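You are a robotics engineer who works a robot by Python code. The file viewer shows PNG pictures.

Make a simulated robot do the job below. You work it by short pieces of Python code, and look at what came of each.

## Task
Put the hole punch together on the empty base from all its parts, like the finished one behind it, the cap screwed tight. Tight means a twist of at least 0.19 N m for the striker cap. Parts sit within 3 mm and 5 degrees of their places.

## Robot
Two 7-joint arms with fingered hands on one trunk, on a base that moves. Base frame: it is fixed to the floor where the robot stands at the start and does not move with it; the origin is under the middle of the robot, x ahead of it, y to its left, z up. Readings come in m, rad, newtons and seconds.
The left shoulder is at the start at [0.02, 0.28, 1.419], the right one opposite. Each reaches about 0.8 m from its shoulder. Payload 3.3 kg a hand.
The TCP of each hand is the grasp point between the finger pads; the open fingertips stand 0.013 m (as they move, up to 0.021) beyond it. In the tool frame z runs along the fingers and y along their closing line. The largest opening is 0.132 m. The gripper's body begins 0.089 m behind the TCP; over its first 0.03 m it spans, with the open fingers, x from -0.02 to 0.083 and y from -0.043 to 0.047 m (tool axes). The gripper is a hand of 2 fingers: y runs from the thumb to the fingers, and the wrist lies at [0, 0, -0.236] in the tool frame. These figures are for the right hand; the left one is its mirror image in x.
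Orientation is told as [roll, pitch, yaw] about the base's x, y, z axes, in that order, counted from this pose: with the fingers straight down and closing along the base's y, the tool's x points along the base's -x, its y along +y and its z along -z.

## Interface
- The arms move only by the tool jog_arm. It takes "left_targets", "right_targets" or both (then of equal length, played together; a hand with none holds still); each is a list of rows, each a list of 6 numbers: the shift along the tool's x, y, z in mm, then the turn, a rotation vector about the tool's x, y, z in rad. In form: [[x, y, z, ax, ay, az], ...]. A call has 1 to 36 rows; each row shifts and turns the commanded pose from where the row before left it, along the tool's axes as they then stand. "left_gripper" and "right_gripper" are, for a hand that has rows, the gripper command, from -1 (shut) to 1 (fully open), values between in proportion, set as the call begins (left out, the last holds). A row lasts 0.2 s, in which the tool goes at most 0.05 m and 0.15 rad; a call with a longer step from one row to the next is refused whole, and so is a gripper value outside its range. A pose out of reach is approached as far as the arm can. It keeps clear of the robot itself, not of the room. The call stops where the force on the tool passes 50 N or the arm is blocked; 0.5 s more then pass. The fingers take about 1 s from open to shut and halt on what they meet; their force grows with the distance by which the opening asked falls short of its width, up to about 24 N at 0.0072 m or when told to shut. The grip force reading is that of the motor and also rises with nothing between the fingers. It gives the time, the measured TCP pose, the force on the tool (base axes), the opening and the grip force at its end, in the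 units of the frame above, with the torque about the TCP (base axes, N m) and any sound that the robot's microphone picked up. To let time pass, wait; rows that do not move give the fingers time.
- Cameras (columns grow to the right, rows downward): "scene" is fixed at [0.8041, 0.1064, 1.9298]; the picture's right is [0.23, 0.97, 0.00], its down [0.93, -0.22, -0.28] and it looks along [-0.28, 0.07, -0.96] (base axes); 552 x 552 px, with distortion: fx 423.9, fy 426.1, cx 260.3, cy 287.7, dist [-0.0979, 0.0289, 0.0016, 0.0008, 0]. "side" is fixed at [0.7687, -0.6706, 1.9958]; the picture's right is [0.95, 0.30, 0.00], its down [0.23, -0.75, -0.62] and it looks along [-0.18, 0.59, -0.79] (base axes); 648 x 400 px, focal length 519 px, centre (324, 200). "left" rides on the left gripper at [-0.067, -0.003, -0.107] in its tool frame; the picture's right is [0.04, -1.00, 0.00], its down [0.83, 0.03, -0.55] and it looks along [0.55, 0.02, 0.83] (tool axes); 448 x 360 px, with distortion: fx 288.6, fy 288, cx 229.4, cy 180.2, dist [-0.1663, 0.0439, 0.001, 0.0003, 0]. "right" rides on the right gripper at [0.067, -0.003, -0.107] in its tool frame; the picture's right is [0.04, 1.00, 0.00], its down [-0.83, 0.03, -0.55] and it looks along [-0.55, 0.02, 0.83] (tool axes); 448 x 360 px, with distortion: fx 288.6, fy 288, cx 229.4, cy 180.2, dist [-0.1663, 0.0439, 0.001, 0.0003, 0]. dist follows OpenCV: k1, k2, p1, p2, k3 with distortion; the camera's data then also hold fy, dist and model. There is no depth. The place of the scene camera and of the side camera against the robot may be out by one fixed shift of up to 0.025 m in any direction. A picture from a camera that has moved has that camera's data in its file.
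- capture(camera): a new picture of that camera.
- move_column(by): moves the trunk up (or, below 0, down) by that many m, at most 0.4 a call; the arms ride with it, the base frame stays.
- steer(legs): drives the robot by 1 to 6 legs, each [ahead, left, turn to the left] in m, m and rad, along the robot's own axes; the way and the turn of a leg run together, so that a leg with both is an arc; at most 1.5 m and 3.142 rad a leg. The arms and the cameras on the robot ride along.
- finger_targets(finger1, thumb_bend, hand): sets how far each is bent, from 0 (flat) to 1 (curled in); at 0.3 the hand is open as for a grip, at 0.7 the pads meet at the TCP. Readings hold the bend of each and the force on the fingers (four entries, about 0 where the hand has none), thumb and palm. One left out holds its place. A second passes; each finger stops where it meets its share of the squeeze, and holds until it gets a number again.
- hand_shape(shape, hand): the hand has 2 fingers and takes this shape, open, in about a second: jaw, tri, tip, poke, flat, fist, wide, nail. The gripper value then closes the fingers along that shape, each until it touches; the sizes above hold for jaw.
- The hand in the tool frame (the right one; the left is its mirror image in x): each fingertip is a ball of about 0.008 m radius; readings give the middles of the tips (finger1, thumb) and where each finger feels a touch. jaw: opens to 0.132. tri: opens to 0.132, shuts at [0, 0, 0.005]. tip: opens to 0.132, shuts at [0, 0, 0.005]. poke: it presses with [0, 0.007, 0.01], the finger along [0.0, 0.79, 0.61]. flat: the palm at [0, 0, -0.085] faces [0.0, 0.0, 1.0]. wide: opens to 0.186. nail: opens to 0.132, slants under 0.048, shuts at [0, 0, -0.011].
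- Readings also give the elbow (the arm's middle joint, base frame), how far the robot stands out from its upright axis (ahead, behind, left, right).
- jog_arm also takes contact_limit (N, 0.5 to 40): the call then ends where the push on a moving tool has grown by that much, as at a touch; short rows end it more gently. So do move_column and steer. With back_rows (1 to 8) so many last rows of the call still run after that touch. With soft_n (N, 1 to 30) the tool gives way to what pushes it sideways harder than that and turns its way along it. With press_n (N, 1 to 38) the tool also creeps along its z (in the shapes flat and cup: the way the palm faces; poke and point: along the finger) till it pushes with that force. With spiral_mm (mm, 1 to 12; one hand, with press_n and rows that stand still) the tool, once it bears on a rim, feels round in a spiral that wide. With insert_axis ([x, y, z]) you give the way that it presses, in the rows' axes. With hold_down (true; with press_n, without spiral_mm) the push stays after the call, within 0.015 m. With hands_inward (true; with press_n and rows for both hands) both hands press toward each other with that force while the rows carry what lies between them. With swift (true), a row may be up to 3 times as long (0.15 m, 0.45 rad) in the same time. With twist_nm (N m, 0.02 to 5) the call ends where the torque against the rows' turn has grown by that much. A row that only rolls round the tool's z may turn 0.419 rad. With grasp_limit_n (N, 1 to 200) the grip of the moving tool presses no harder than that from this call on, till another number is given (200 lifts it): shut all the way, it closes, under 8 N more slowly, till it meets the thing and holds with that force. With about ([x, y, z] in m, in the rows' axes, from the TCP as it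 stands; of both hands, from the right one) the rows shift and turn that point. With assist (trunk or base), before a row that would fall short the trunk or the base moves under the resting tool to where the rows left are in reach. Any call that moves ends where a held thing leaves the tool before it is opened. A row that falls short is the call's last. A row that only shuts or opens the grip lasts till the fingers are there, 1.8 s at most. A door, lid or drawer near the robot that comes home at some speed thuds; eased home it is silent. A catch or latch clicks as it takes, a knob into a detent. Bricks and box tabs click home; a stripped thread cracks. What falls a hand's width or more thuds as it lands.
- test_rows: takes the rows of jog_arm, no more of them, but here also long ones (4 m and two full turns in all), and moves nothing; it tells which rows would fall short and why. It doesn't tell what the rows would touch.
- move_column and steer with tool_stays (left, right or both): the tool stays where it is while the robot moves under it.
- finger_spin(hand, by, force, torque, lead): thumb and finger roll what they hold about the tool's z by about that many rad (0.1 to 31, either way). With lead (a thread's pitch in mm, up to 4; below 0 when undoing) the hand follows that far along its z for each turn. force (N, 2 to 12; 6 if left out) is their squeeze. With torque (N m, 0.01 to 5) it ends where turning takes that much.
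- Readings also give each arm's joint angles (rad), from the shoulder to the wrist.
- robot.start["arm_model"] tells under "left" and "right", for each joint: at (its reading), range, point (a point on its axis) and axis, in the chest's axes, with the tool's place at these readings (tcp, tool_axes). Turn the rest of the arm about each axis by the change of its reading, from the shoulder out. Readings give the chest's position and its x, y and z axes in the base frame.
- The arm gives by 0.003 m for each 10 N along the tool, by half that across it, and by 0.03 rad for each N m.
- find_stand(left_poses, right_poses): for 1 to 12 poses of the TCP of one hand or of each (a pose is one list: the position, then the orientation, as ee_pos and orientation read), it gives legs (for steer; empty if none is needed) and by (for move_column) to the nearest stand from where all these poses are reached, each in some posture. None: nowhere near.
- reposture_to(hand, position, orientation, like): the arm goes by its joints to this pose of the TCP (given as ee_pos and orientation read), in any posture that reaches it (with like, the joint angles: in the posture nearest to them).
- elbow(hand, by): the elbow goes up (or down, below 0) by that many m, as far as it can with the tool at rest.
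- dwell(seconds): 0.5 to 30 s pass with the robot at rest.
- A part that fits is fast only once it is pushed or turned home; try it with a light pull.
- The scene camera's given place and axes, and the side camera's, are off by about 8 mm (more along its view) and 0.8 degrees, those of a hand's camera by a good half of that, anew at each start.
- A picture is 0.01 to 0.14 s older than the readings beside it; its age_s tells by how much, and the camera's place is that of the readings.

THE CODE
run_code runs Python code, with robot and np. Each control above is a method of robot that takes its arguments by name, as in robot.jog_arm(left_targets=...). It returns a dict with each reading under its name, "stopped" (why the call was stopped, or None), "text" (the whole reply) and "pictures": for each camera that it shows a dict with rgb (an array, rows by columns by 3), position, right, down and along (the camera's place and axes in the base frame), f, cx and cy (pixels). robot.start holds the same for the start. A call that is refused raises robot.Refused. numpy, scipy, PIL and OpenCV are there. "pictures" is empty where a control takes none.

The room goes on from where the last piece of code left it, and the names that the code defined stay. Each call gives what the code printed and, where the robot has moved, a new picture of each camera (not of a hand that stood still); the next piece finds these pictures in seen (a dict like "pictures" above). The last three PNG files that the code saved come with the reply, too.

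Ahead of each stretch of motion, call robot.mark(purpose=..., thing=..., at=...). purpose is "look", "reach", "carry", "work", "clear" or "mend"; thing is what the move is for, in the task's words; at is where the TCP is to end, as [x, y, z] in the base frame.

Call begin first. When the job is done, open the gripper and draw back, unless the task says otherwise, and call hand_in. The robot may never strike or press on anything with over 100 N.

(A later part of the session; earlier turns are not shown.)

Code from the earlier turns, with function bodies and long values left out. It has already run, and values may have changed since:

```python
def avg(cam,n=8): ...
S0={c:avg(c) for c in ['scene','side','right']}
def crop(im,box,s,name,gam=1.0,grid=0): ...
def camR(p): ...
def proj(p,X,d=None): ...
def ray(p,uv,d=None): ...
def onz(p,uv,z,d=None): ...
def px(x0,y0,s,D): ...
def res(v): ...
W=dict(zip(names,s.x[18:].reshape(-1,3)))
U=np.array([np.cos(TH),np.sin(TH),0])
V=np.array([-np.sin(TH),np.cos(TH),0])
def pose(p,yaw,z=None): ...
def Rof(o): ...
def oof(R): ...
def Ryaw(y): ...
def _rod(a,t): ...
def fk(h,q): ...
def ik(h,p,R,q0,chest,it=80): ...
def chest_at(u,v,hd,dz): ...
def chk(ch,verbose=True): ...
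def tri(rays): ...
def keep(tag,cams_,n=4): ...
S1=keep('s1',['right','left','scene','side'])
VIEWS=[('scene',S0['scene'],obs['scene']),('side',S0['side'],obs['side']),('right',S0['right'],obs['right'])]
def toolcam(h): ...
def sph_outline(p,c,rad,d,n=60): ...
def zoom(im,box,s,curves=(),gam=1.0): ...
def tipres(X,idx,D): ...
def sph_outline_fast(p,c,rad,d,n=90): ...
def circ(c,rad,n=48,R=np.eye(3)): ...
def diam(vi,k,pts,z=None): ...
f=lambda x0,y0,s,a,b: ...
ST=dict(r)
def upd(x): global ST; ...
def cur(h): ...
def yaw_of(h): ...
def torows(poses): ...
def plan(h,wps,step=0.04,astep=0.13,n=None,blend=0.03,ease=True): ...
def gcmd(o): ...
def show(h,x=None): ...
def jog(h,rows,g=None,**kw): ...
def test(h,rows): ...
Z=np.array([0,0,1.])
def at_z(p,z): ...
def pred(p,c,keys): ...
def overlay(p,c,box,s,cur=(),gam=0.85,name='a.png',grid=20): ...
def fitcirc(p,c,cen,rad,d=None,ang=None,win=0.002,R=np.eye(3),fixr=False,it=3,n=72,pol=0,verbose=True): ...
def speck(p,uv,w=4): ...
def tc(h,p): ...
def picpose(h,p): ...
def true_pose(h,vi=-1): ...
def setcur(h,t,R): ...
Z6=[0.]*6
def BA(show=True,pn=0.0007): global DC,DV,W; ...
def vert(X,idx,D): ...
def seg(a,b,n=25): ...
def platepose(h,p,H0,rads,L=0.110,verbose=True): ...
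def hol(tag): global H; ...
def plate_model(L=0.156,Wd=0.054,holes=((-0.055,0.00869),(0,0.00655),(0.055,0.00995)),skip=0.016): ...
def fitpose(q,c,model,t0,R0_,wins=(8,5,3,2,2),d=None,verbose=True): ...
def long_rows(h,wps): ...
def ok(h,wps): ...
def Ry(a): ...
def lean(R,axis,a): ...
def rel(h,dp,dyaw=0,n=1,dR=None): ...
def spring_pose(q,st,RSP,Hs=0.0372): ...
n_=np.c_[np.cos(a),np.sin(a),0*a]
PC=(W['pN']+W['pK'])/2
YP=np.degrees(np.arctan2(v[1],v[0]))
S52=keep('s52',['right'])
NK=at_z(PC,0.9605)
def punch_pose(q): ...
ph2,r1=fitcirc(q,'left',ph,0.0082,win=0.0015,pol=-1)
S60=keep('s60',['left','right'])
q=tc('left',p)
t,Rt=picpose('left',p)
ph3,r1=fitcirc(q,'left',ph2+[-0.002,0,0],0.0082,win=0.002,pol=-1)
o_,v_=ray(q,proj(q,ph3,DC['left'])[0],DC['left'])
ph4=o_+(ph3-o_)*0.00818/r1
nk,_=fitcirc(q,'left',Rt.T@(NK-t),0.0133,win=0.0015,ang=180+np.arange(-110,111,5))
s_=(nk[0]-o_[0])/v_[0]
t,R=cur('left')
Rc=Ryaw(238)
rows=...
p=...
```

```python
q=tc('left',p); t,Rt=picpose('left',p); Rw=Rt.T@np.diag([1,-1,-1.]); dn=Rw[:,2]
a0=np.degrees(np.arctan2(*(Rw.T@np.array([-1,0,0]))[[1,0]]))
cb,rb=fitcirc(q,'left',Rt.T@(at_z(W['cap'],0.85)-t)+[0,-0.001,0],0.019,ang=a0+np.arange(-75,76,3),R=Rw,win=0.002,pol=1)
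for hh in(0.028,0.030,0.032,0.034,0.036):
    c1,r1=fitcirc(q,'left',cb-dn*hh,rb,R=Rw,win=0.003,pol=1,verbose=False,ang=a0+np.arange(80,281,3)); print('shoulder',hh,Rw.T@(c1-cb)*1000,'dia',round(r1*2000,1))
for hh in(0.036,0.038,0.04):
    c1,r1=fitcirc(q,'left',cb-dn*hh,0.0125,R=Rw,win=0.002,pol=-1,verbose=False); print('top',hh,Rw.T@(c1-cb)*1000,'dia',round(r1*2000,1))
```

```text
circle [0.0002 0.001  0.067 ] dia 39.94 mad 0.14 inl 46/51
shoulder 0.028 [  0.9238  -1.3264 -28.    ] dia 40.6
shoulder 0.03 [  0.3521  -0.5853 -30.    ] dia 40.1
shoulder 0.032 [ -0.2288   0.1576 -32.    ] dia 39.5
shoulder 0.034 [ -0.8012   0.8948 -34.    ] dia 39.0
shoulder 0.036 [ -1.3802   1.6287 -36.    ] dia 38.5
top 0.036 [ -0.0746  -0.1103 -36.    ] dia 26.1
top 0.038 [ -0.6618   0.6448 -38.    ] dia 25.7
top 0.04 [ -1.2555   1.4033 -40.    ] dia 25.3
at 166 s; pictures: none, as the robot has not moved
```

```python
setcur('left',t,Rt); cw=t+Rt@cb
tg=cw+Z*0.029-Rc@np.array([0,0.0005,0])
jog('left',plan('left',[(tg,Rc)],step=0.013))
def cap_pose(q,c0,Rw=np.eye(3)):
    """shoulder and rim circles of the cap in the tool frame"""
    dn=Rw[:,2]; a0=np.degrees(np.arctan2(*(Rw.T@np.array([-1,0,0]))[[1,0]]))
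    sh,r1=fitcirc(q,'left',c0,0.01985,R=Rw,win=0.002,verbose=False,ang=a0+np.r_[np.arange(-50,51,3),np.arange(125,236,3)],fixr=True)
    tp_,r2=fitcirc(q,'left',sh-dn*0.0045,0.013,R=Rw,win=0.0015,pol=-1,verbose=False)
    b,_=fitcirc(q,'left',sh+dn*0.0315,0.01997,R=Rw,win=0.002,ang=a0+np.arange(-55,56,3),fixr=True,verbose=False)
    print('shoulder',sh*1000,'top',tp_*1000,'dia %.1f'%(r2*2000),'rim',b*1000); return sh,b
p=keep('s62',['left'])['left']; q=tc('left',p); t,Rt=picpose('left',p)
sh,cb=cap_pose(q,Rt.T@(cw+Z*0.0315-t))
x=jog('left',[[sh[0]*800,(sh[1]-0.0005)*700,0,0,0,0]]+[Z6]*7,-1,grasp_limit_n=200)
p=keep('s63',['left'])['left']; q=tc('left',p); sh,cb=cap_pose(q,sh*[0,1,1])
overlay(q,'left',(160,80,300,230),6,[proj(q,circ(sh,0.01985),DC['left']),proj(q,circ(cb,0.01997),DC['left'])],0.5)
```

```text
left stopped: None t 166.9 pos [0.6504 0.5803 0.8761] ori [  -0.17   -0.17 -121.87] F [-0.4, -0.4, 0.0] M [0.04, 0.02, 0.0] open 0.0559 grip 0.0 tips [[-0.0001, 0.036, 0.0049], [0.0003, -0.0361, 0.005]] ff [0.1, 0.0, 0.1, 0.0, 0.0, 0.0] q [1.696, 0.33, -2.189, 0.986, -1.122, 0.396, 1.436]
    ["left joints allow a turn about the tool's z of: [4.712, -1.92]"]
shoulder [ 0.5183  0.2939 -2.9082] top [ 0.6886  0.1582 -7.4082] dia 26.2 rim [ 0.4721  0.1291 28.5918]
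left stopped: None t 169.6 pos [0.6516 0.5799 0.8773] ori [  -0.17   -0.06 -121.87] F [0.0, -0.2, 0.9] M [-0.01, 0.0, 0.01] open 0.0349 grip 10.4 tips [[-0.0008, 0.0251, 0.005], [-0.0001, -0.0257, 0.0047]] ff [10.5, 0.0, 0.0, 0.0, 10.3, 0.1] q [1.695, 0.328, -2.189, 0.981, -1.122, 0.398, 1.435]
    ["left joints allow a turn about the tool's z of: [4.712, -1.92]"]
shoulder [-0.0337  0.7944 -2.9082] top [ 0.0692  0.7009 -7.4082] dia 26.4 rim [-0.2575  0.6544 28.5918]
at 170 s; pictures: scene, left, side, a.png
```

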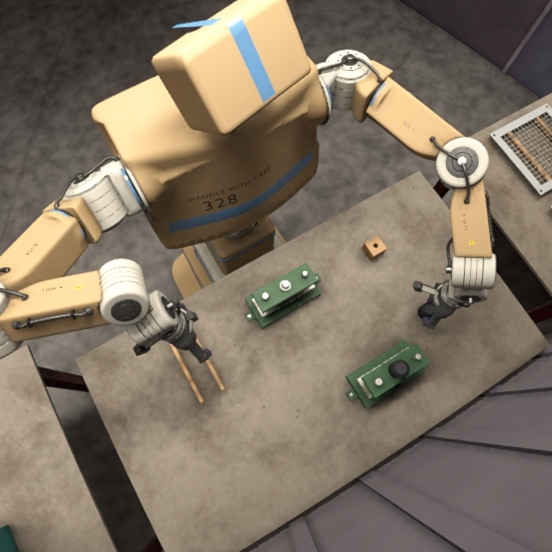

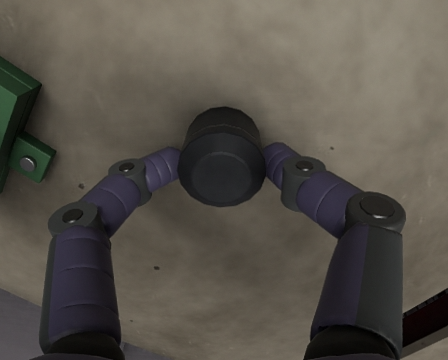

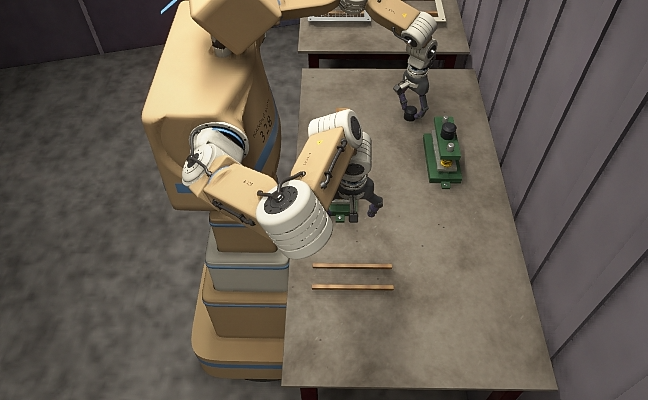

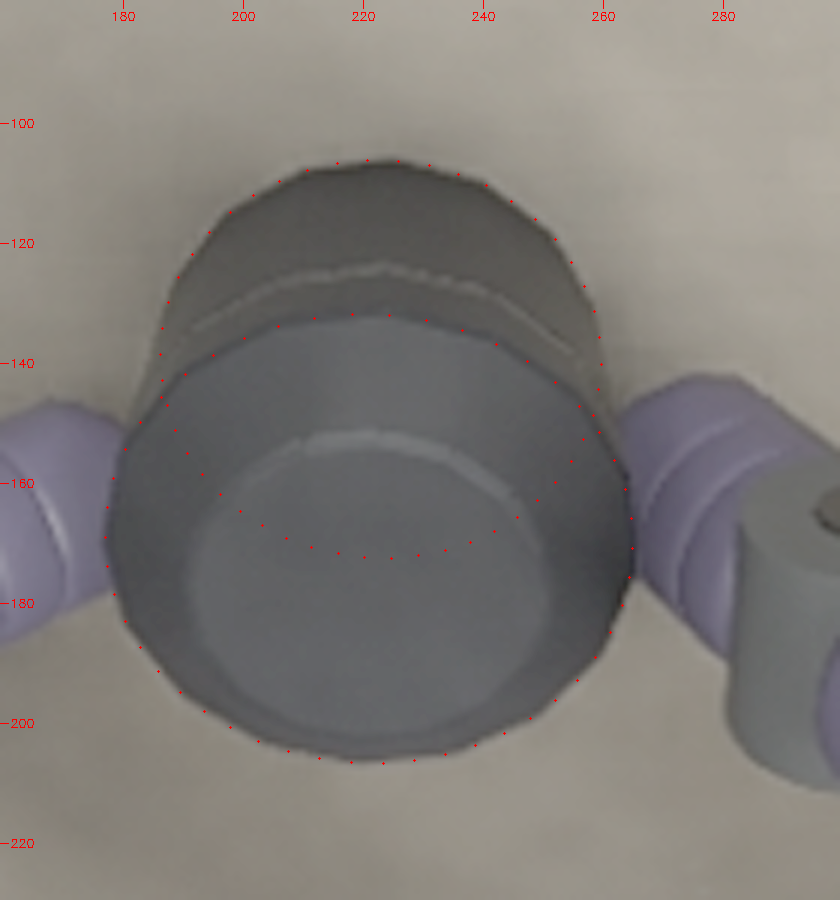

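```python
p0,_=cur('left'); tg=at_z(NK-Rc@cb,1.014)
rows=[Z6]+plan('left',[(at_z(p0,0.93),Rc),(at_z(p0*0.5+tg*0.5,1.022),Rc),(at_z(tg,1.02),Rc),(tg,Rc)],step=0.032,blend=0.04)
if test('left',rows).startswith('every'):
    robot.mark(purpose='carry',thing='striker cap',at=[float(tg[0]),float(tg[1]),0.985])
    jog('left',rows)
    S64=keep('s64',['left','right']); p=S64['left']; q=tc('left',p); sh,cb=cap_pose(q,sh)
    overlay(p,'left',(90,0,380,270),4,[proj(p,circ(NK,0.0133),DC['left']),proj(p,circ(W['pN'],0.0055),DC['left']),proj(p,circ(W['pK'],0.0071),DC['left'])],0.7)
    overlay(S64['right'],'right',(195,225,285,335),9,[],0.7,'b.png')
```

```text
test: every row is in reach
left fingertips at the last pose, as now bent (base frame): [[0.544, 0.212, 1.008], [0.501, 0.238, 1.009]]
left stopped: None t 173.5 pos [0.5204 0.2244 1.0135] ori [   0.06    0.29 -122.1 ] F [-0.6, -0.2, -2.3] M [0.03, 0.01, 0.01] open 0.034 grip 23.8 tips [[-0.0008, 0.0251, 0.005], [-0.0001, -0.0245, 0.0039]] ff [21.5, 0.0, 0.1, 0.0, 21.3, 0.0] q [2.084, -0.173, -1.719, 1.789, -1.232, 0.419, 2.714]
    ["left joints allow a turn about the tool's z of: [2.443, -0.349]"]
shoulder [ 0.3109  1.3934 -2.9082] top [ 0.2271  1.4172 -7.4082] dia 26.4 rim [ 0.0412  1.2514 28.5918]
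at 173 s; pictures: scene, left, side, a.png, b.png
```

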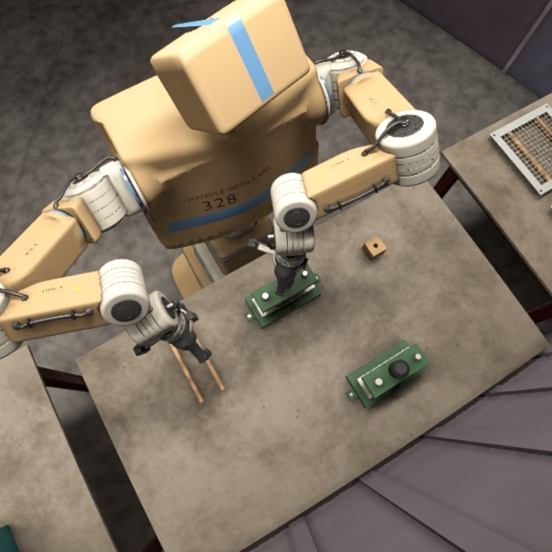

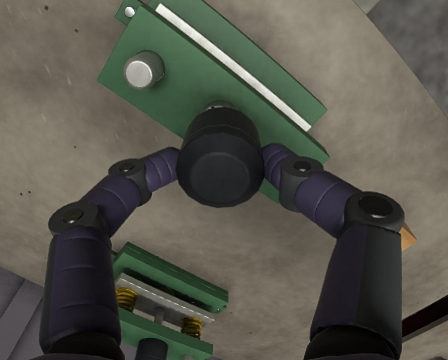

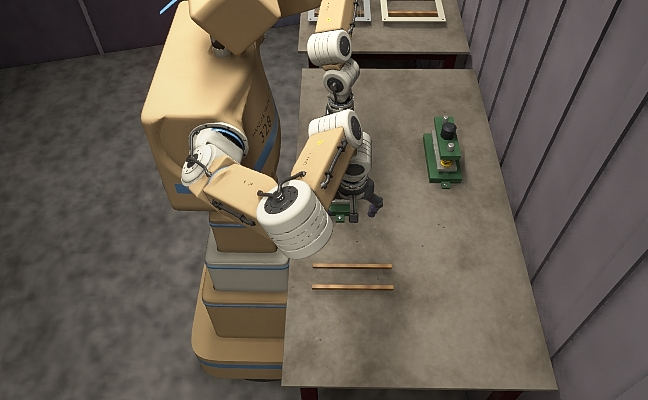

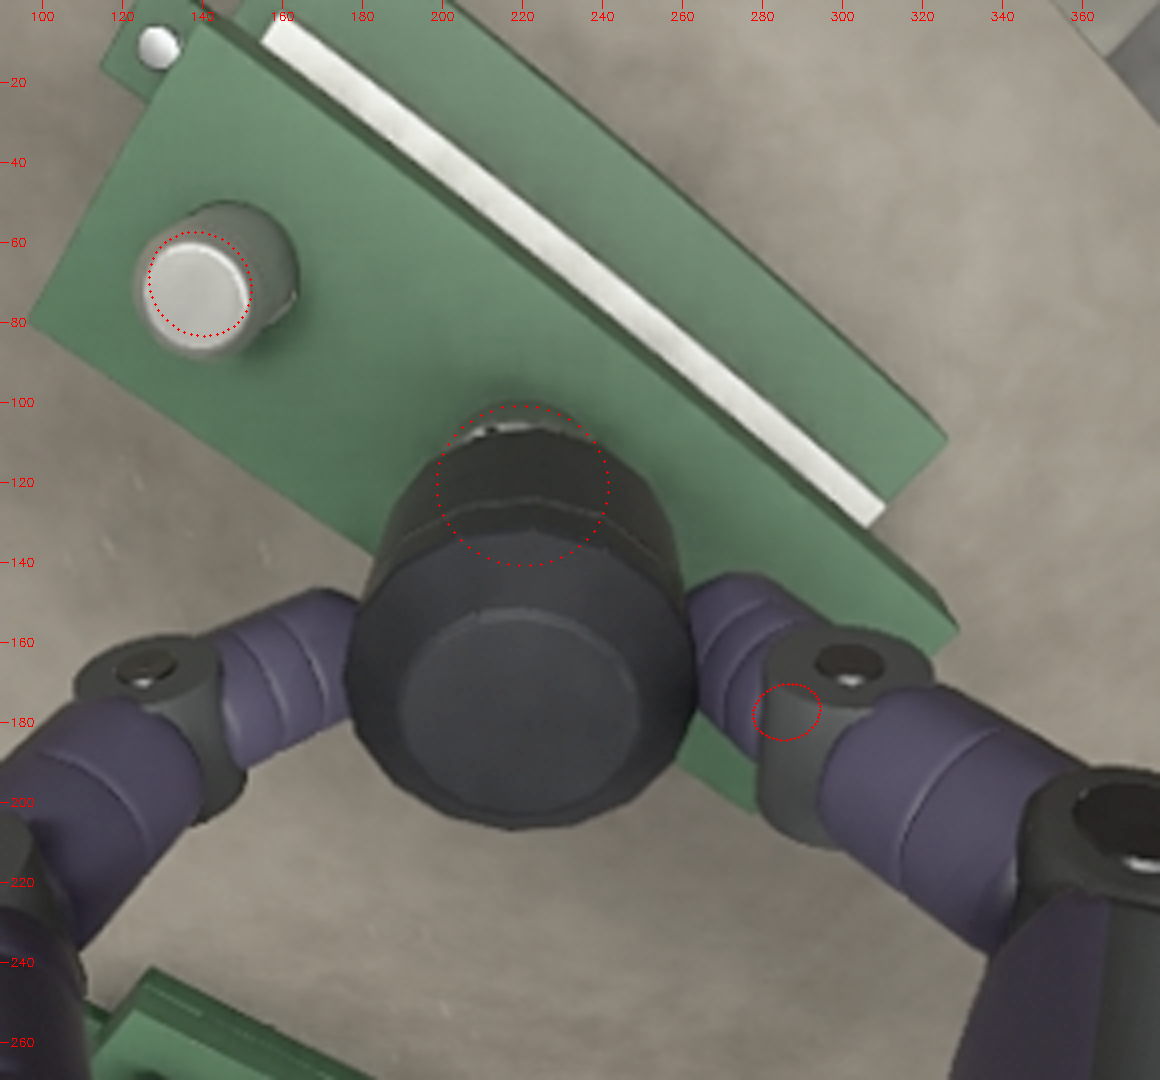

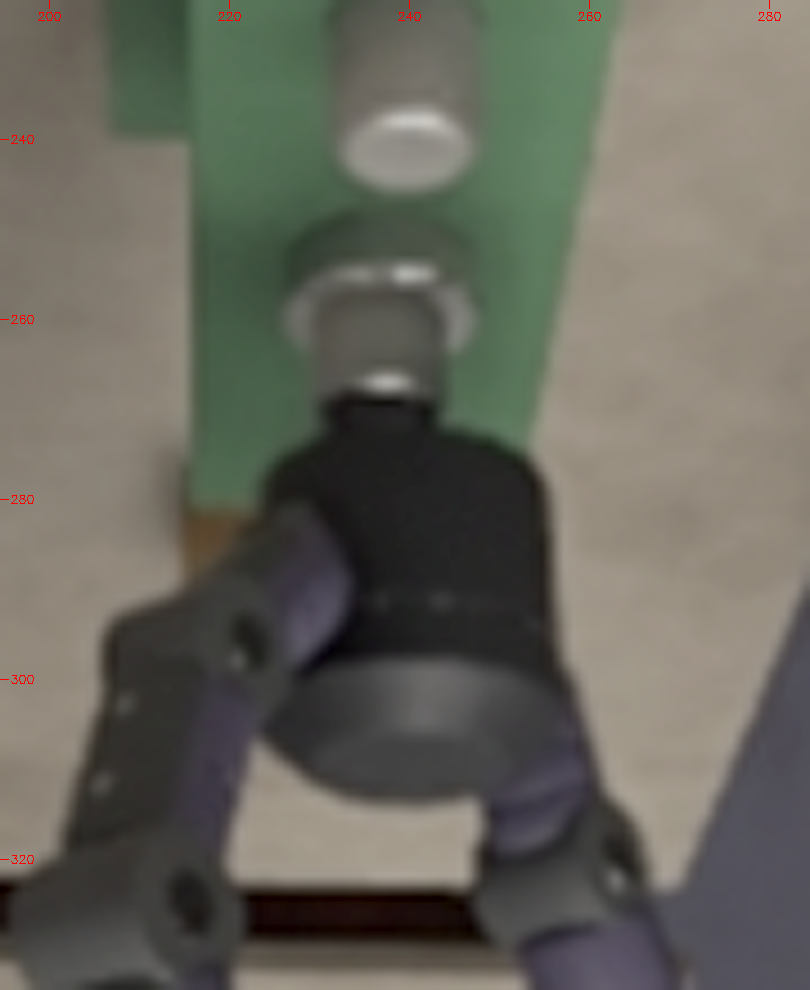

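```python
t,Rt=picpose('left',p)
P_,N_=plate_model(holes=(),skip=0)
keepm=~((P_[:,0]<0.025)&(P_[:,1]<-0.02))&~(P_[:,0]<-0.077)
Rp_=Ryaw(YP)@np.diag([-1,-1,1]) if False else Ryaw(YP)   # plate x toward the thick post
P2=np.vstack([P_[keepm],n_*0.0071+[0.0551,0,-0.0206]]); N2=np.vstack([N_[keepm],n_])
t6,R6=fitpose(q,'left',(P2,N2),Rt.T@(at_z(PC,0.9505)-t)+[0.0018,0,0],Rt.T@Rp_,wins=(3,2,1.5,1.5))
nk=t6+R6@np.array([0,0,-0.010]); print('plate tilt',np.degrees((Rt@R6)[2,:2]),'neck in tool',nk*1000)
e=Rt@(nk-cb); print('neck - rim u,v,z',e@U*1000,e@V*1000,e[2]*1000,'cap axis',Rt@(cb-sh)/0.0315)
overlay(q,'left',(90,0,380,270),4,[proj(q,P2@R6.T+t6,DC['left']),proj(q,circ(nk,0.0133),DC['left'])],0.7)
```

```text
pose t [-1.8604 -0.3829 53.4053] rot [  1.19  -2.17 130.85] mad px 0.16 n 115
plate tilt [-1.7697  0.8699] neck in tool [-1.8853 -0.0397 43.4112]
neck - rim u,v,z -2.220192980607382 -0.2496962614585062 -14.83249660202057 cap axis [-0.0042 -0.0001 -1.    ]
at 173 s; pictures: a.png
```

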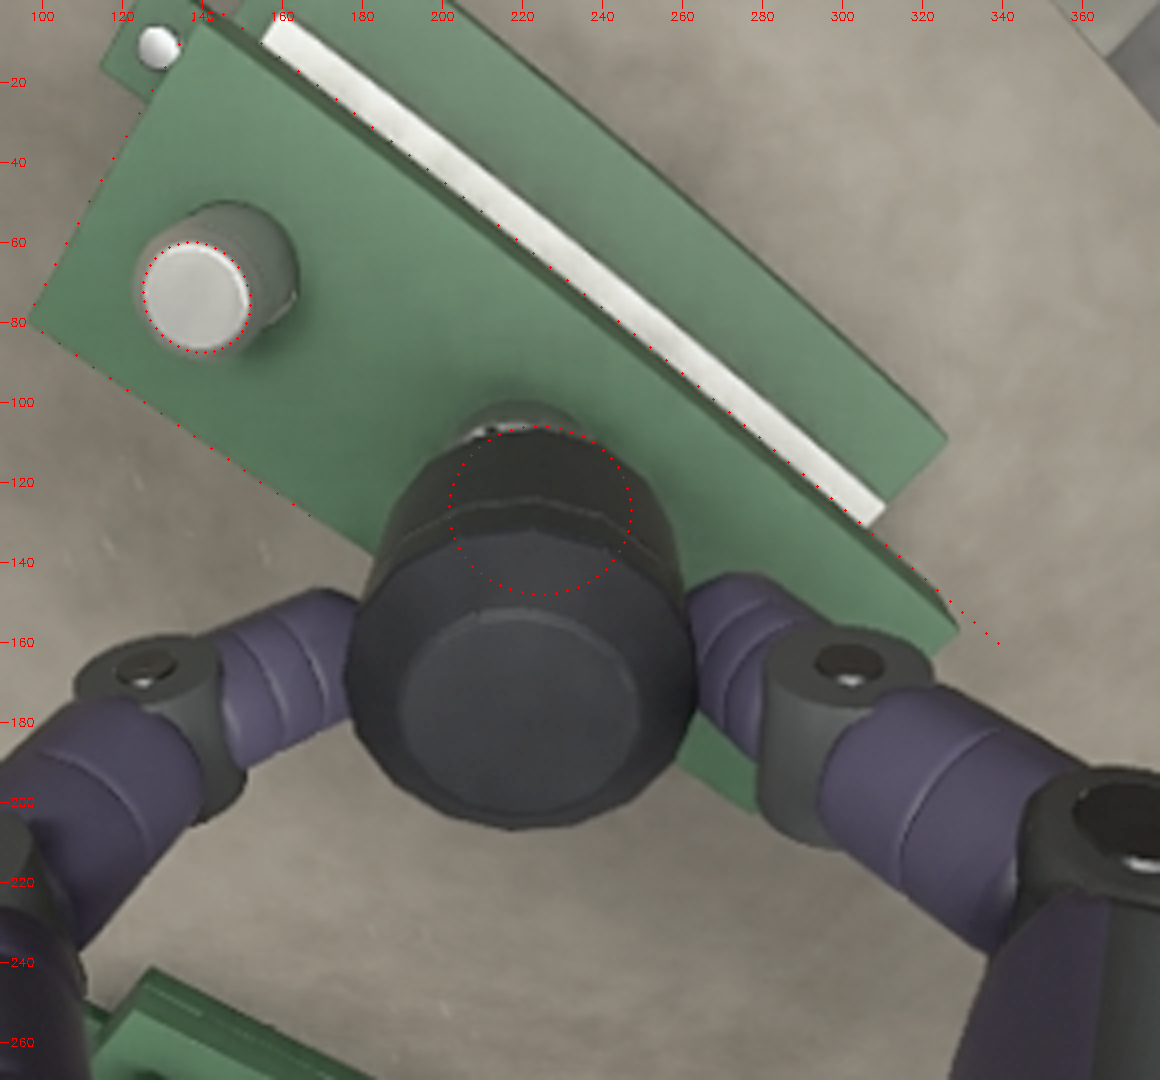

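```python
c1,_=fitcirc(p,'left',W['pK']+U*0.0015,0.0071,win=0.0012,pol=-1)
o={'pK':proj(p,c1,DC['left'])[0]}; o.update(px(90,0,4,dict(scR=(159,47),bNL=(949,439),mb1=(155,1000))))
o.pop('mb1')
for k in('d1','d3','d6'):
    uv=proj(p,W[k],DC['left'])[0]; print(k,uv)
    if 8<uv[0]<440 and k!='d6': o[k]=speck(p,uv,4)
print(o)
VIEWS.append(('left',p,o)); BA(['pK','scR','bNL','d1','d3'])
t,Rt=true_pose('left'); print(t,np.degrees(oof(Rt)))
sh,cb=cap_pose(q,sh); NK=at_z((W['pK']+W['pN'])/2,0.9605)
e=NK-(t+Rt@cb); print('neck - rim u,v,z',e@U*1000,e@V*1000,e[2]*1000)
d=DC['left']+DV[-1]
cor=[at_z(NK+U*a+V*b,0.9505) for a,b in((0.027,-0.078),(-0.027,-0.078),(-0.027,0.078))]
overlay(p,'left',(90,0,380,270),4,[proj(p,circ(NK,0.0133),d),proj(p,circ(NK-Z*0.01,0.0133),d),proj(p,seg(cor[0],cor[1]),d),proj(p,seg(cor[1],cor[2],50),d)],0.7)
pr=S64['right']; cn,_=fitcirc(S52['right'],'right',NK,0.0133,win=0.003)
ctop=t+Rt@(sh-[0,0,0.0045]); cr,_=fitcirc(pr,'right',t+Rt@cb,0.02,win=0.003,fixr=True,ang=16.7+np.arange(185,300,4))
print('right cam: neck - rim u',(cn-cr)@U*1000)
```

```text
circle [0.5423 0.1723 0.9711] dia 14.55 mad 0.06 inl 72/72
d1 [46.4959  5.4964]
d3 [-10.6111 133.2698]
d6 [ 75.2888 145.0497]
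{'pK': array([138.4419,  73.8054]), 'scR': (129.25, 11.25), 'bNL': (326.75, 109.25), 'd1': (np.float64(45.96433340657839), np.float64(7.520157657560571))}
cost 121.6
right [ 0.2128 -0.3821  3.0833 -2.1404 -2.6351  1.366 ] sd [0.4 0.4 0.6 1.  1.1 1.1]
left [ 3.9074  2.3946 -6.3513  1.1106 -4.7369 -1.3675] sd [0.4 0.5 0.6 1.5 1.5 1.4]
view dev [[-0.2, -0.1, -0.8, 0.4, -0.2, -0.5], [-0.7, -0.1, -0.3, -0.2, -0.4, 0.3], [0.5, -0.8, -0.5, 0.7, 1.0, 0.0]]
pK [0.5408 0.1716 0.9712] [0.3 0.3 0.7] [0.1, 0.2, 0.2, 0.0, 0.1]
scR [0.5542 0.1267 0.8598] [0.4 0.4 0.8] [0.2, 0.4, 0.5, 0.1, 0.3, 0.2]
bNL [0.4562 0.297  0.8713] [0.4 0.4 0.7] [0.2, 0.2, 0.5, 0.4, 0.2, 0.3, 0.2]
d1 [0.6163 0.073  0.8501] [0.4 0.4 0.7] [0.1, 0.1, 0.3, 0.1, 0.1]
d3 [0.783  0.1101 0.8501] [0.4 0.5 0.7] [0.0, 0.1, 0.3, 0.0, 0.1, 0.1, 0.1, 0.2]
[0.5219 0.2262 1.015 ] [   0.0112    0.3214 -122.031 ]
shoulder [ 0.0538  1.3031 -2.9082] top [-0.0295  1.3292 -7.4082] dia 26.4 rim [-0.2202  1.1447 28.5918]
neck - rim u,v,z 1.764259125674867 -1.8042358512339403 -25.938672613807224
circle [0.5253 0.2243 0.9605] dia 26.73 mad 0.30 inl 36/72
circle [0.523  0.2261 0.9864] dia 40.00 mad 0.29 inl 11/29
right cam: neck - rim u 1.6780650593493456
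at 173 s; pictures: a.png
```

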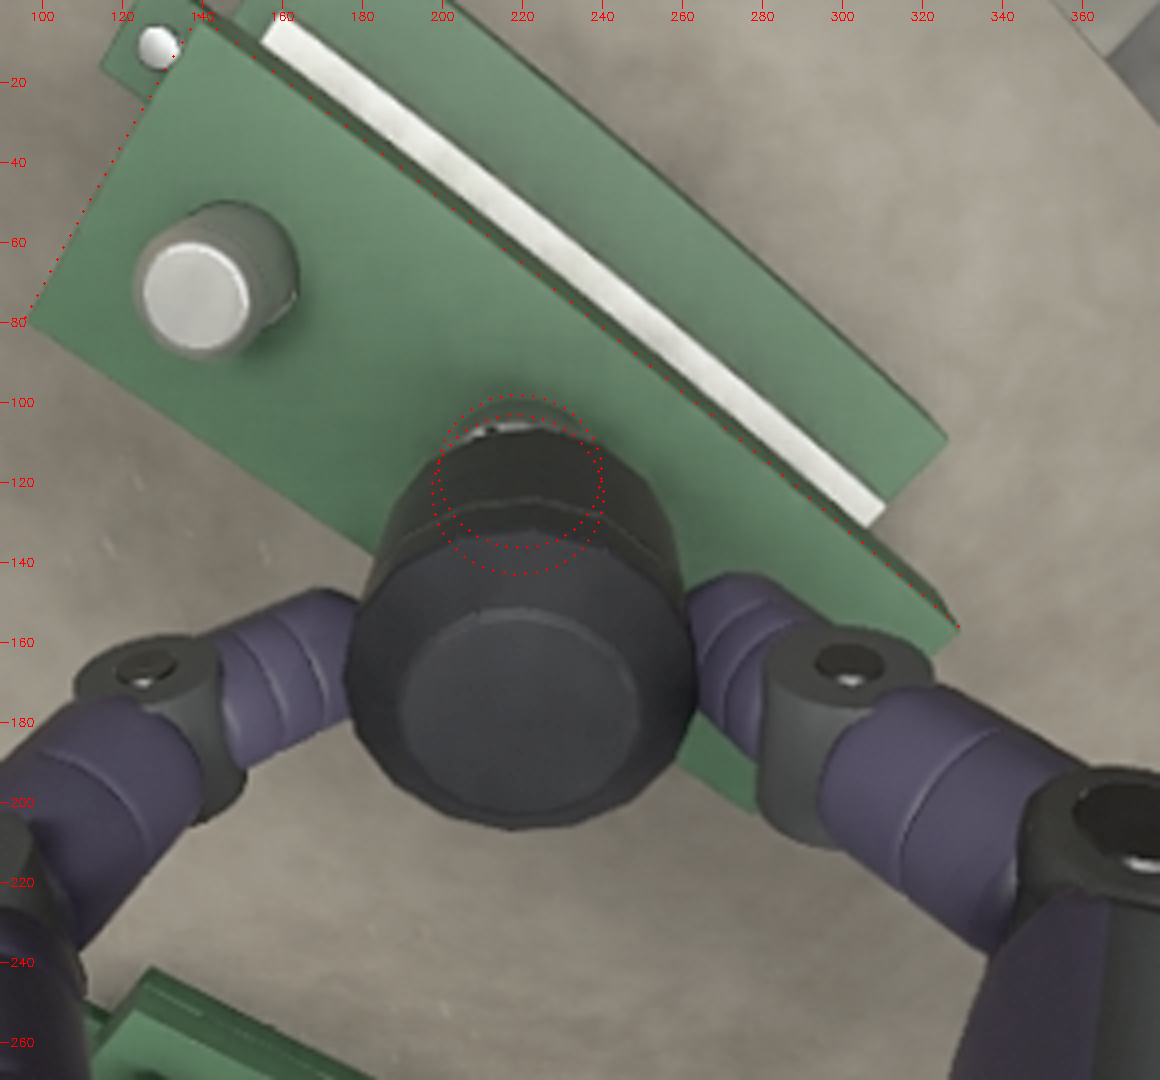

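```python
setcur('left',t,Rt)
t1=t+U*0.0021-V*0.0014
jog('left',plan('left',[(t1-Z*0.007,Rc),(t1-Z*0.0225,Rc)],step=0.004,ease=False,blend=0.002),contact_limit=4)
S65=keep('s65',['left','right']); p=S65['left']; q=tc('left',p); t,Rt=picpose('left',p); sh,cb=cap_pose(q,sh)
Rw=Rt.T@np.diag([1,-1,-1.])
c1,_=fitcirc(q,'left',Rt.T@(W['pK']-t),0.0072,win=0.002,pol=-1,R=Rw,it=4)
e=Rt@(c1-cb)+(NK-W['pK']); print('neck - rim u,v,z',e@U*1000,e@V*1000,e[2]*1000)
overlay(S65['right'],'right',(195,225,285,315),9,[],0.7,'b.png')
```

```text
left stopped: None t 175.9 pos [0.5257 0.2246 0.9918] ori [   0.23   -0.29 -122.15] F [-1.1, 1.1, -2.5] M [0.04, -0.02, 0.03] open 0.034 grip 24.0 tips [[-0.0008, 0.0251, 0.005], [-0.0001, -0.0245, 0.0039]] ff [21.6, 0.0, 0.0, 0.1, 21.3, 0.1] q [2.025, -0.182, -1.761, 1.78, -1.21, 0.361, 2.705]
    ["left joints allow a turn about the tool's z of: [1.745, -0.349]"]
shoulder [ 0.033   1.3498 -2.9082] top [-0.023   1.342  -7.4082] dia 26.4 rim [-0.2926  1.1571 28.5918]
circle [-0.0373  0.0414  0.0194] dia 14.36 mad 0.06 inl 72/72
neck - rim u,v,z -1.3120907878792363 0.37636159560994564 -1.2984178468495624
at 176 s; pictures: scene, left, side, b.png
```

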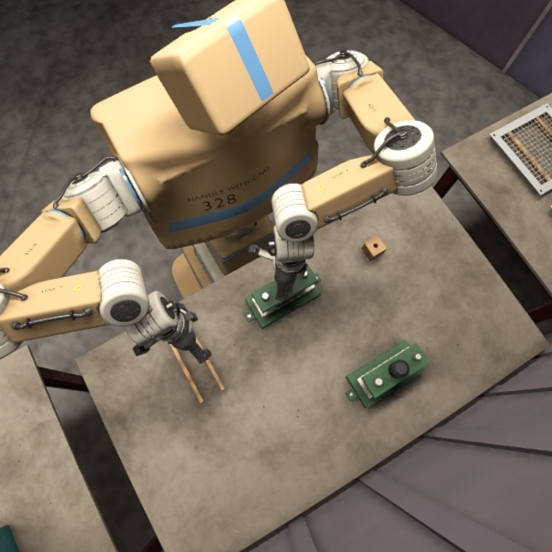

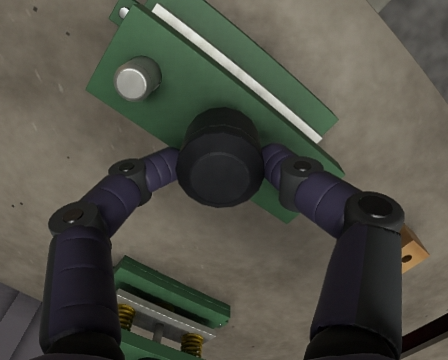

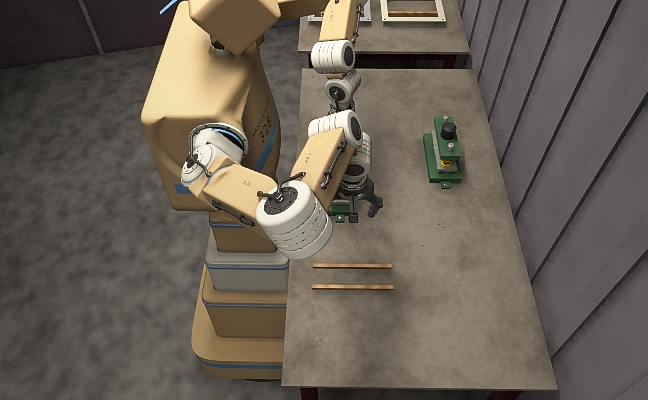

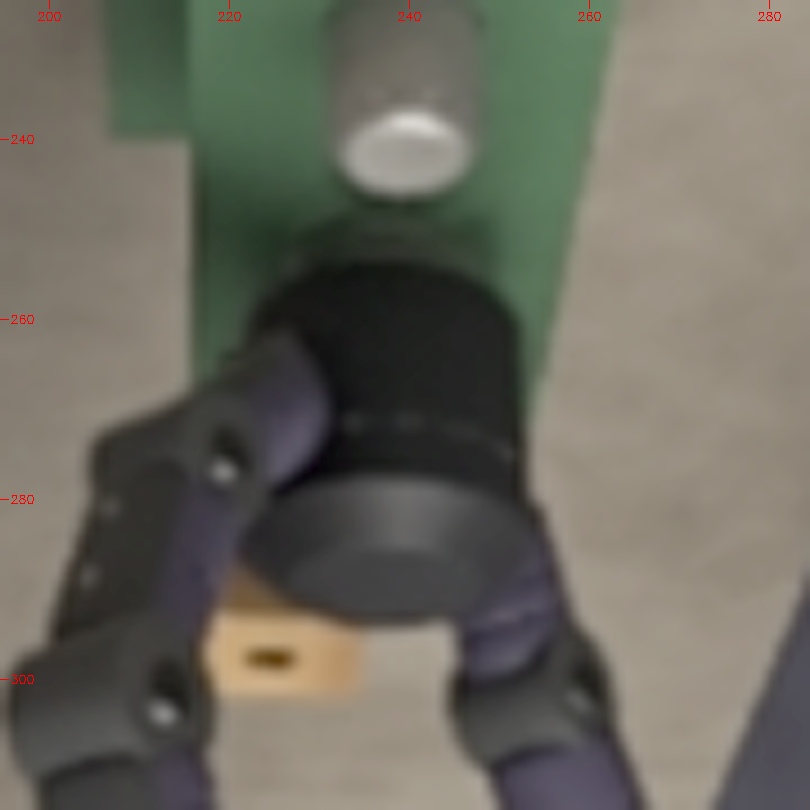

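```python
rows=rel('left',-U*0.0004+V*0.0003-Z*0.001,0,1)+rel('left',-Z*0.012,0,8)
x=jog('left',rows,contact_limit=3.5)
S66=keep('s66',['left','right']); p=S66['left']; q=tc('left',p); t,Rt=picpose('left',p); sh,cb=cap_pose(q,sh)
Rw=Rt.T@np.diag([1,-1,-1.])
c1,_=fitcirc(q,'left',Rt.T@(W['pK']-t),0.0072,win=0.002,pol=-1,R=Rw,it=4)
e=Rt@(c1-cb)+(NK-W['pK']); print('neck - rim u,v,z',e@U*1000,e@V*1000,e[2]*1000)
overlay(S66['right'],'right',(195,225,285,315),9,[],0.7,'b.png')
```

```text
left stopped: stopped in row 6 (left hand): the force on the tool changed by as much as was asked; the commanded pose now lies on the row's line, as far along as the tool got t 177.6 pos [0.5251 0.2243 0.985 ] ori [   0.23   -0.29 -122.15] F [1.3, 0.8, -2.8] M [0.02, 0.01, 0.02] open 0.0343 grip 23.9 tips [[-0.0008, 0.0251, 0.005], [-0.0001, -0.0245, 0.0039]] ff [23.1, 0.0, 0.1, 0.1, 21.6, 0.0] q [2.009, -0.183, -1.77, 1.785, -1.206, 0.342, 2.709]
    ["left joints allow a turn about the tool's z of: [1.92, -0.349]", "stopped in row 6 (left hand): the force on the tool changed by as much as was asked; the commanded pose now lies on the row's line, as far along as the tool got"]
shoulder [ 0.1956  1.378  -2.9082] top [ 0.1872  1.2776 -7.4082] dia 26.4 rim [-0.3016  1.1657 28.5918]
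circle [-0.0379  0.0425  0.0135] dia 14.40 mad 0.08 inl 72/72
neck - rim u,v,z -1.0852836080935633 -0.7259870112572067 4.625890498160824
at 178 s; pictures: scene, left, side, b.png
```

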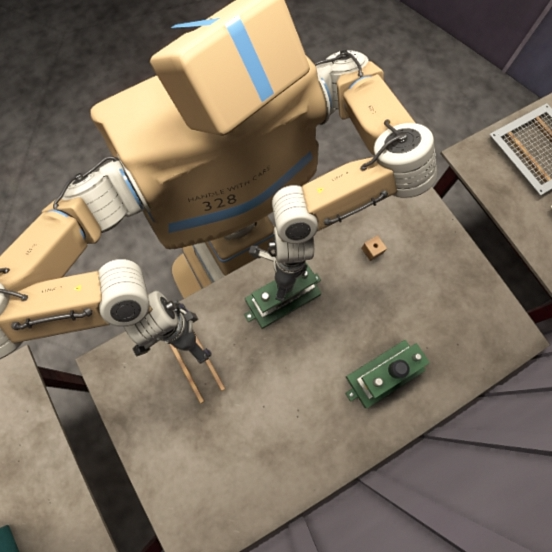

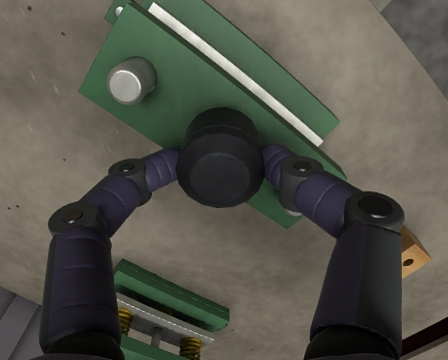

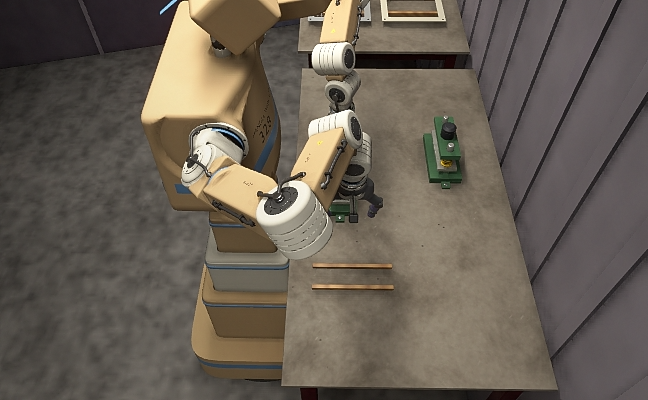

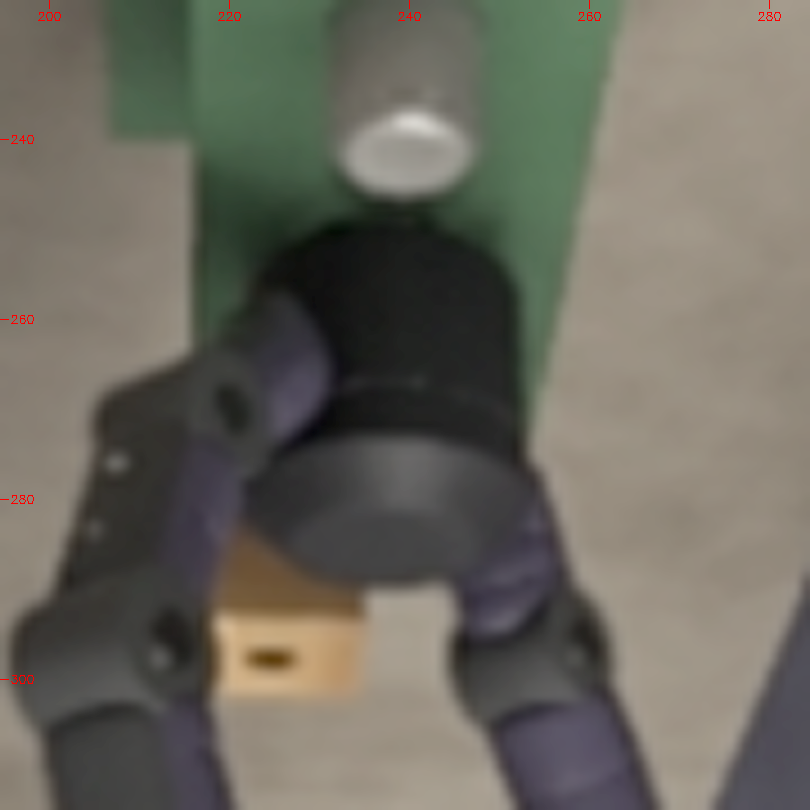

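```python
robot.mark(purpose='work',thing='striker cap',at=[0.525,0.2243,0.981])
AB=[-0.0001,0.0012,0.02]
def capz(tag):
    global sh,cb
    S=keep(tag,['left','right']); q=tc('left',S['left']); t,Rt=picpose('left',S['left']); sh,cb=cap_pose(q,sh)
    print('rim world',t+Rt@cb,'axis',Rt@(cb-sh)/0.0315); return S
x=jog('left',[[0,0,0,0,0,0.07]]+[[0,0,0,0,0,0.145]]*17,press_n=5,twist_nm=0.13,about=AB)
S67=capz('s67'); overlay(S67['right'],'right',(195,225,285,315),9,[],0.7,'b.png')
```

```text
left stopped: None t 181.6 pos [0.5269 0.2239 0.9821] ori [ 0.29  0.11 92.59] F [-2.2, -2.4, 1.8] M [-0.01, -0.05, 0.05] open 0.0343 grip 24.4 tips [[-0.0004, 0.0251, 0.0034], [-0.0001, -0.0245, 0.0039]] ff [24.5, 0.0, 0.0, 0.0, 21.7, 0.1] q [2.203, -0.236, -1.984, 1.815, -0.873, 0.452, 0.267]
    ["left joints allow a turn about the tool's z of: [0.0, -2.793]"]
shoulder [ 0.4958  1.3269 -2.9082] top [ 1.1587  1.4596 -7.4082] dia 25.6 rim [-0.1796  1.3085 28.5918]
rim world [0.5247 0.2238 0.9551] axis [-0.005   0.0173 -1.0001]
at 182 s; pictures: scene, left, side, b.png
```

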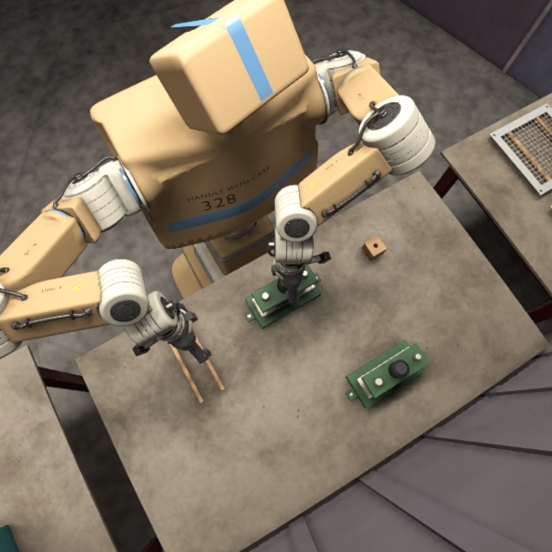

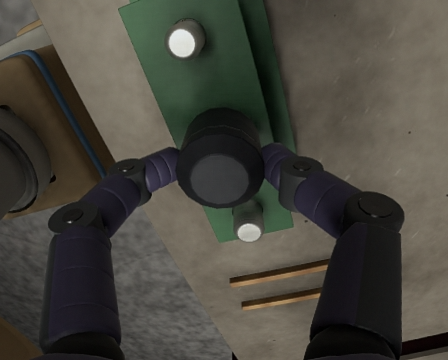

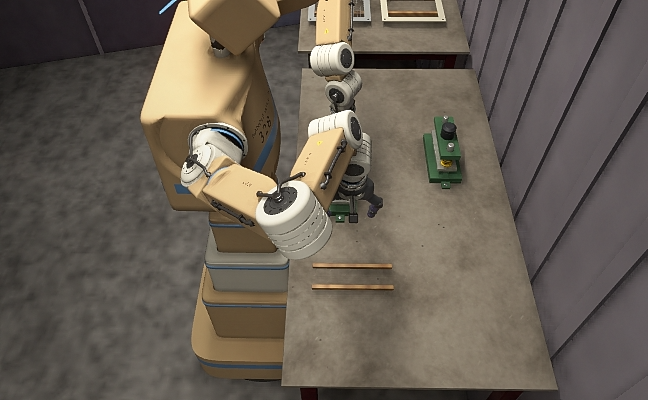

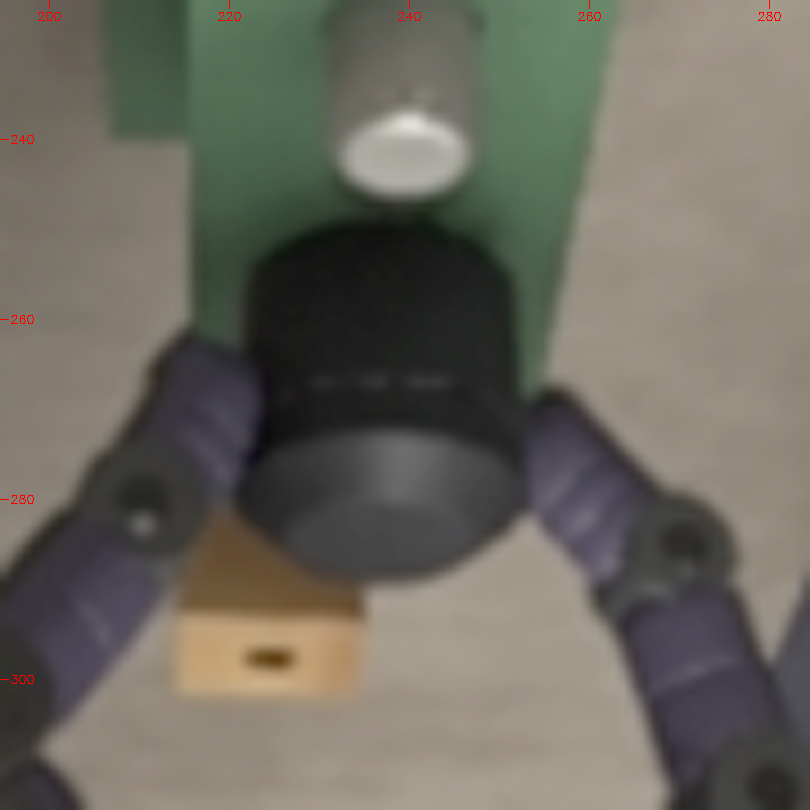

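```python
rows=[[0,0,0,0,0,0.06]]+[[0,0,0,0,0,0.11]]*24
tx=test('left',rows)
if tx.startswith('every'):
    t,R=cur('left'); c_=R.T@np.array([-0.0003,-0.0003,0])*1000; rows[0][0]=float(c_[0]); rows[0][1]=float(c_[1])
    x=jog('left',rows,press_n=4,twist_nm=0.14,about=AB)
    S68=capz('s68'); overlay(S68['right'],'right',(195,225,285,315),9,[],0.7,'b.png')
```

```text
test: every row is in reach
left fingertips at the last pose, as now bent (base frame): [[0.549, 0.235, 0.978], [0.505, 0.212, 0.978]]
left stopped: stopped in row 7 (right hand): the arm was blocked; the commanded pose is now the measured one t 183.4 pos [0.5268 0.2236 0.9821] ori [ 0.11  0.29 63.37] F [-1.8, -0.3, -0.8] M [0.01, -0.01, 0.02] open 0.0343 grip 24.4 tips [[-0.0001, 0.0239, 0.0033], [-0.0001, -0.0245, 0.0039]] ff [24.0, 0.0, 0.0, 0.1, 21.9, 0.0] q [2.248, -0.255, -2.032, 1.822, -0.794, 0.471, -0.213]
    ["left joints allow a turn about the tool's z of: [0.0, -3.316]", 'the left upper arm leant on something, up to 50 N', 'hardest press of base, trunk or arm so far: 48 N', 'stops so far: 1', 'stopped in row 7 (right hand): the arm was blocked; the commanded pose is now the measured one']
shoulder [ 0.4415  1.1387 -2.9082] top [ 1.0549  1.2269 -7.4082] dia 25.8 rim [-0.161   1.1926 28.5918]
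rim world [0.5255 0.2241 0.9556] axis [ 0.0011  0.0139 -1.0001]
at 183 s; hardest press of base, trunk or arm so far: 48 N; pictures: scene, left, side, b.png
```

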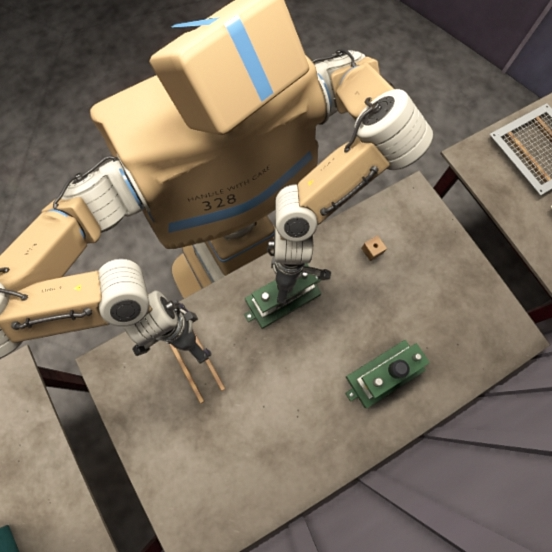

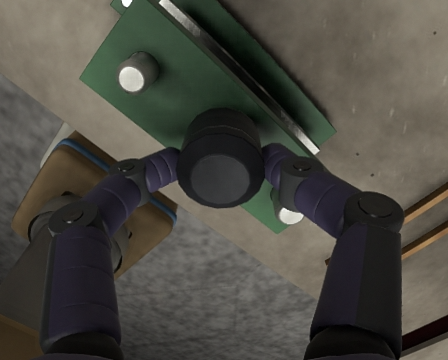

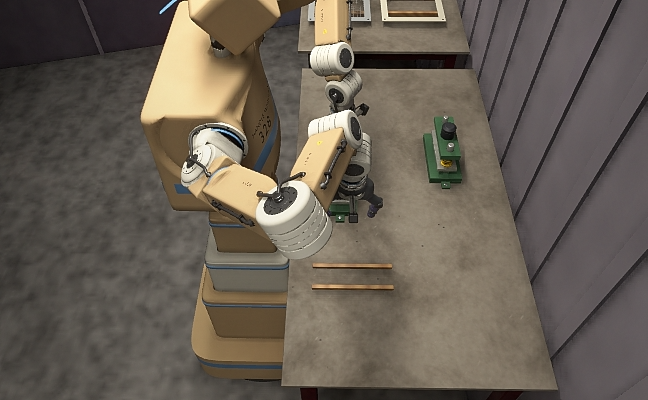

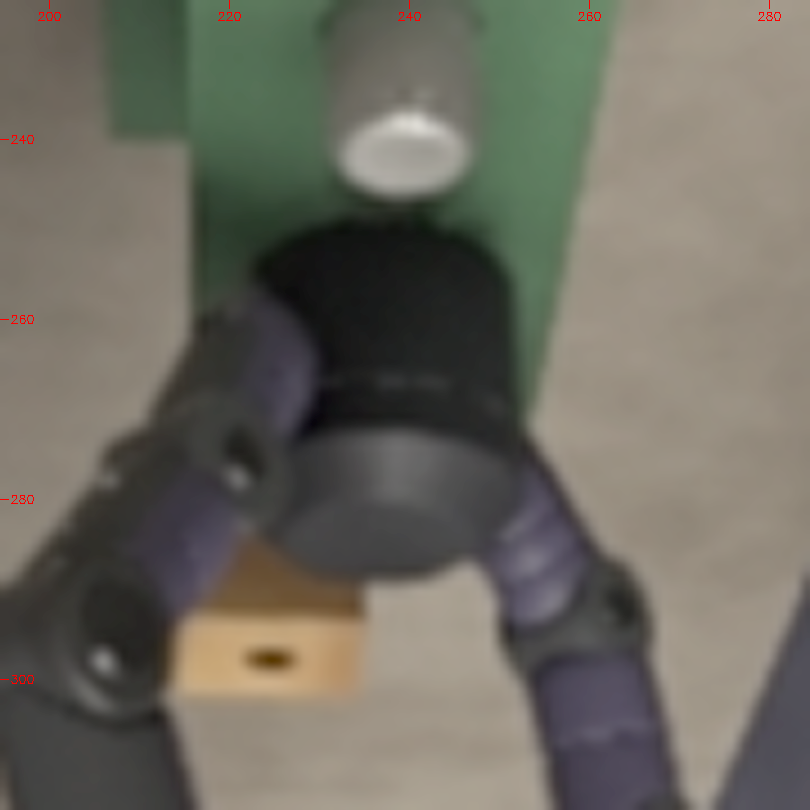

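```python
print(ST['left_elbow'],ST['chest position'],ST['robot x, y, heading'],ST['right_joint angles'],ST['right_ee_pos'])
mc=(W['mK']+W['mN'])/2
p=S64['left']; d=DC['left']+DV[-1]
cu=[(proj(p,circ(at_z(mc,z),0.02),d),c) for z,c in((0.951,(255,0,0)),(0.955,(0,255,0)))]+[(proj(p,seg(at_z(mc-U*0.027-V*0.078,0.9505),at_z(mc-U*0.027+V*0.078,0.9505),60),d),(255,255,0))]
overlay(p,'left',(115,300,200,360),12,cu,0.6,'a.png')
p=S1['right']; d=DC['right']+DV[5]
cu=[(proj(p,circ(at_z(mc,z),r_),d),c) for z,r_,c in((0.952,0.02,(255,0,0)),(0.9835,0.01985,(255,0,0)),(0.988,0.013,(0,255,0)))]+[(proj(p,circ(W['mK'],0.0072),d),(255,255,0))]
overlay(p,'right',(300,172,375,222),14,cu,0.6,'b.png')
p=S0['side']; d=DC['side']+DV[1]
cu=[(proj(p,circ(at_z(mc,z),r_,24),d),c) for z,r_,c in((0.952,0.02,(255,0,0)),(0.9835,0.01985,(255,0,0)))]+[(proj(p,circ(at_z(W['cap'],z),0.02,24),d),(255,0,0)) for z in(0.85,0.8815)]
overlay(p,'side',(398,100,463,150),16,cu,0.6,'c.png')
```

```text
[0.4437, 0.3956, 1.3933] [0.2635, 0.1466, 1.2349] [0.257, 0.1474, 0.293] [2.258, 0.833, -1.843, 2.309, -1.25, 0.494, -0.03] [0.6098, 0.0033, 1.0593]
at 183 s; hardest press of base, trunk or arm so far: 48 N; pictures: a.png, b.png, c.png
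```

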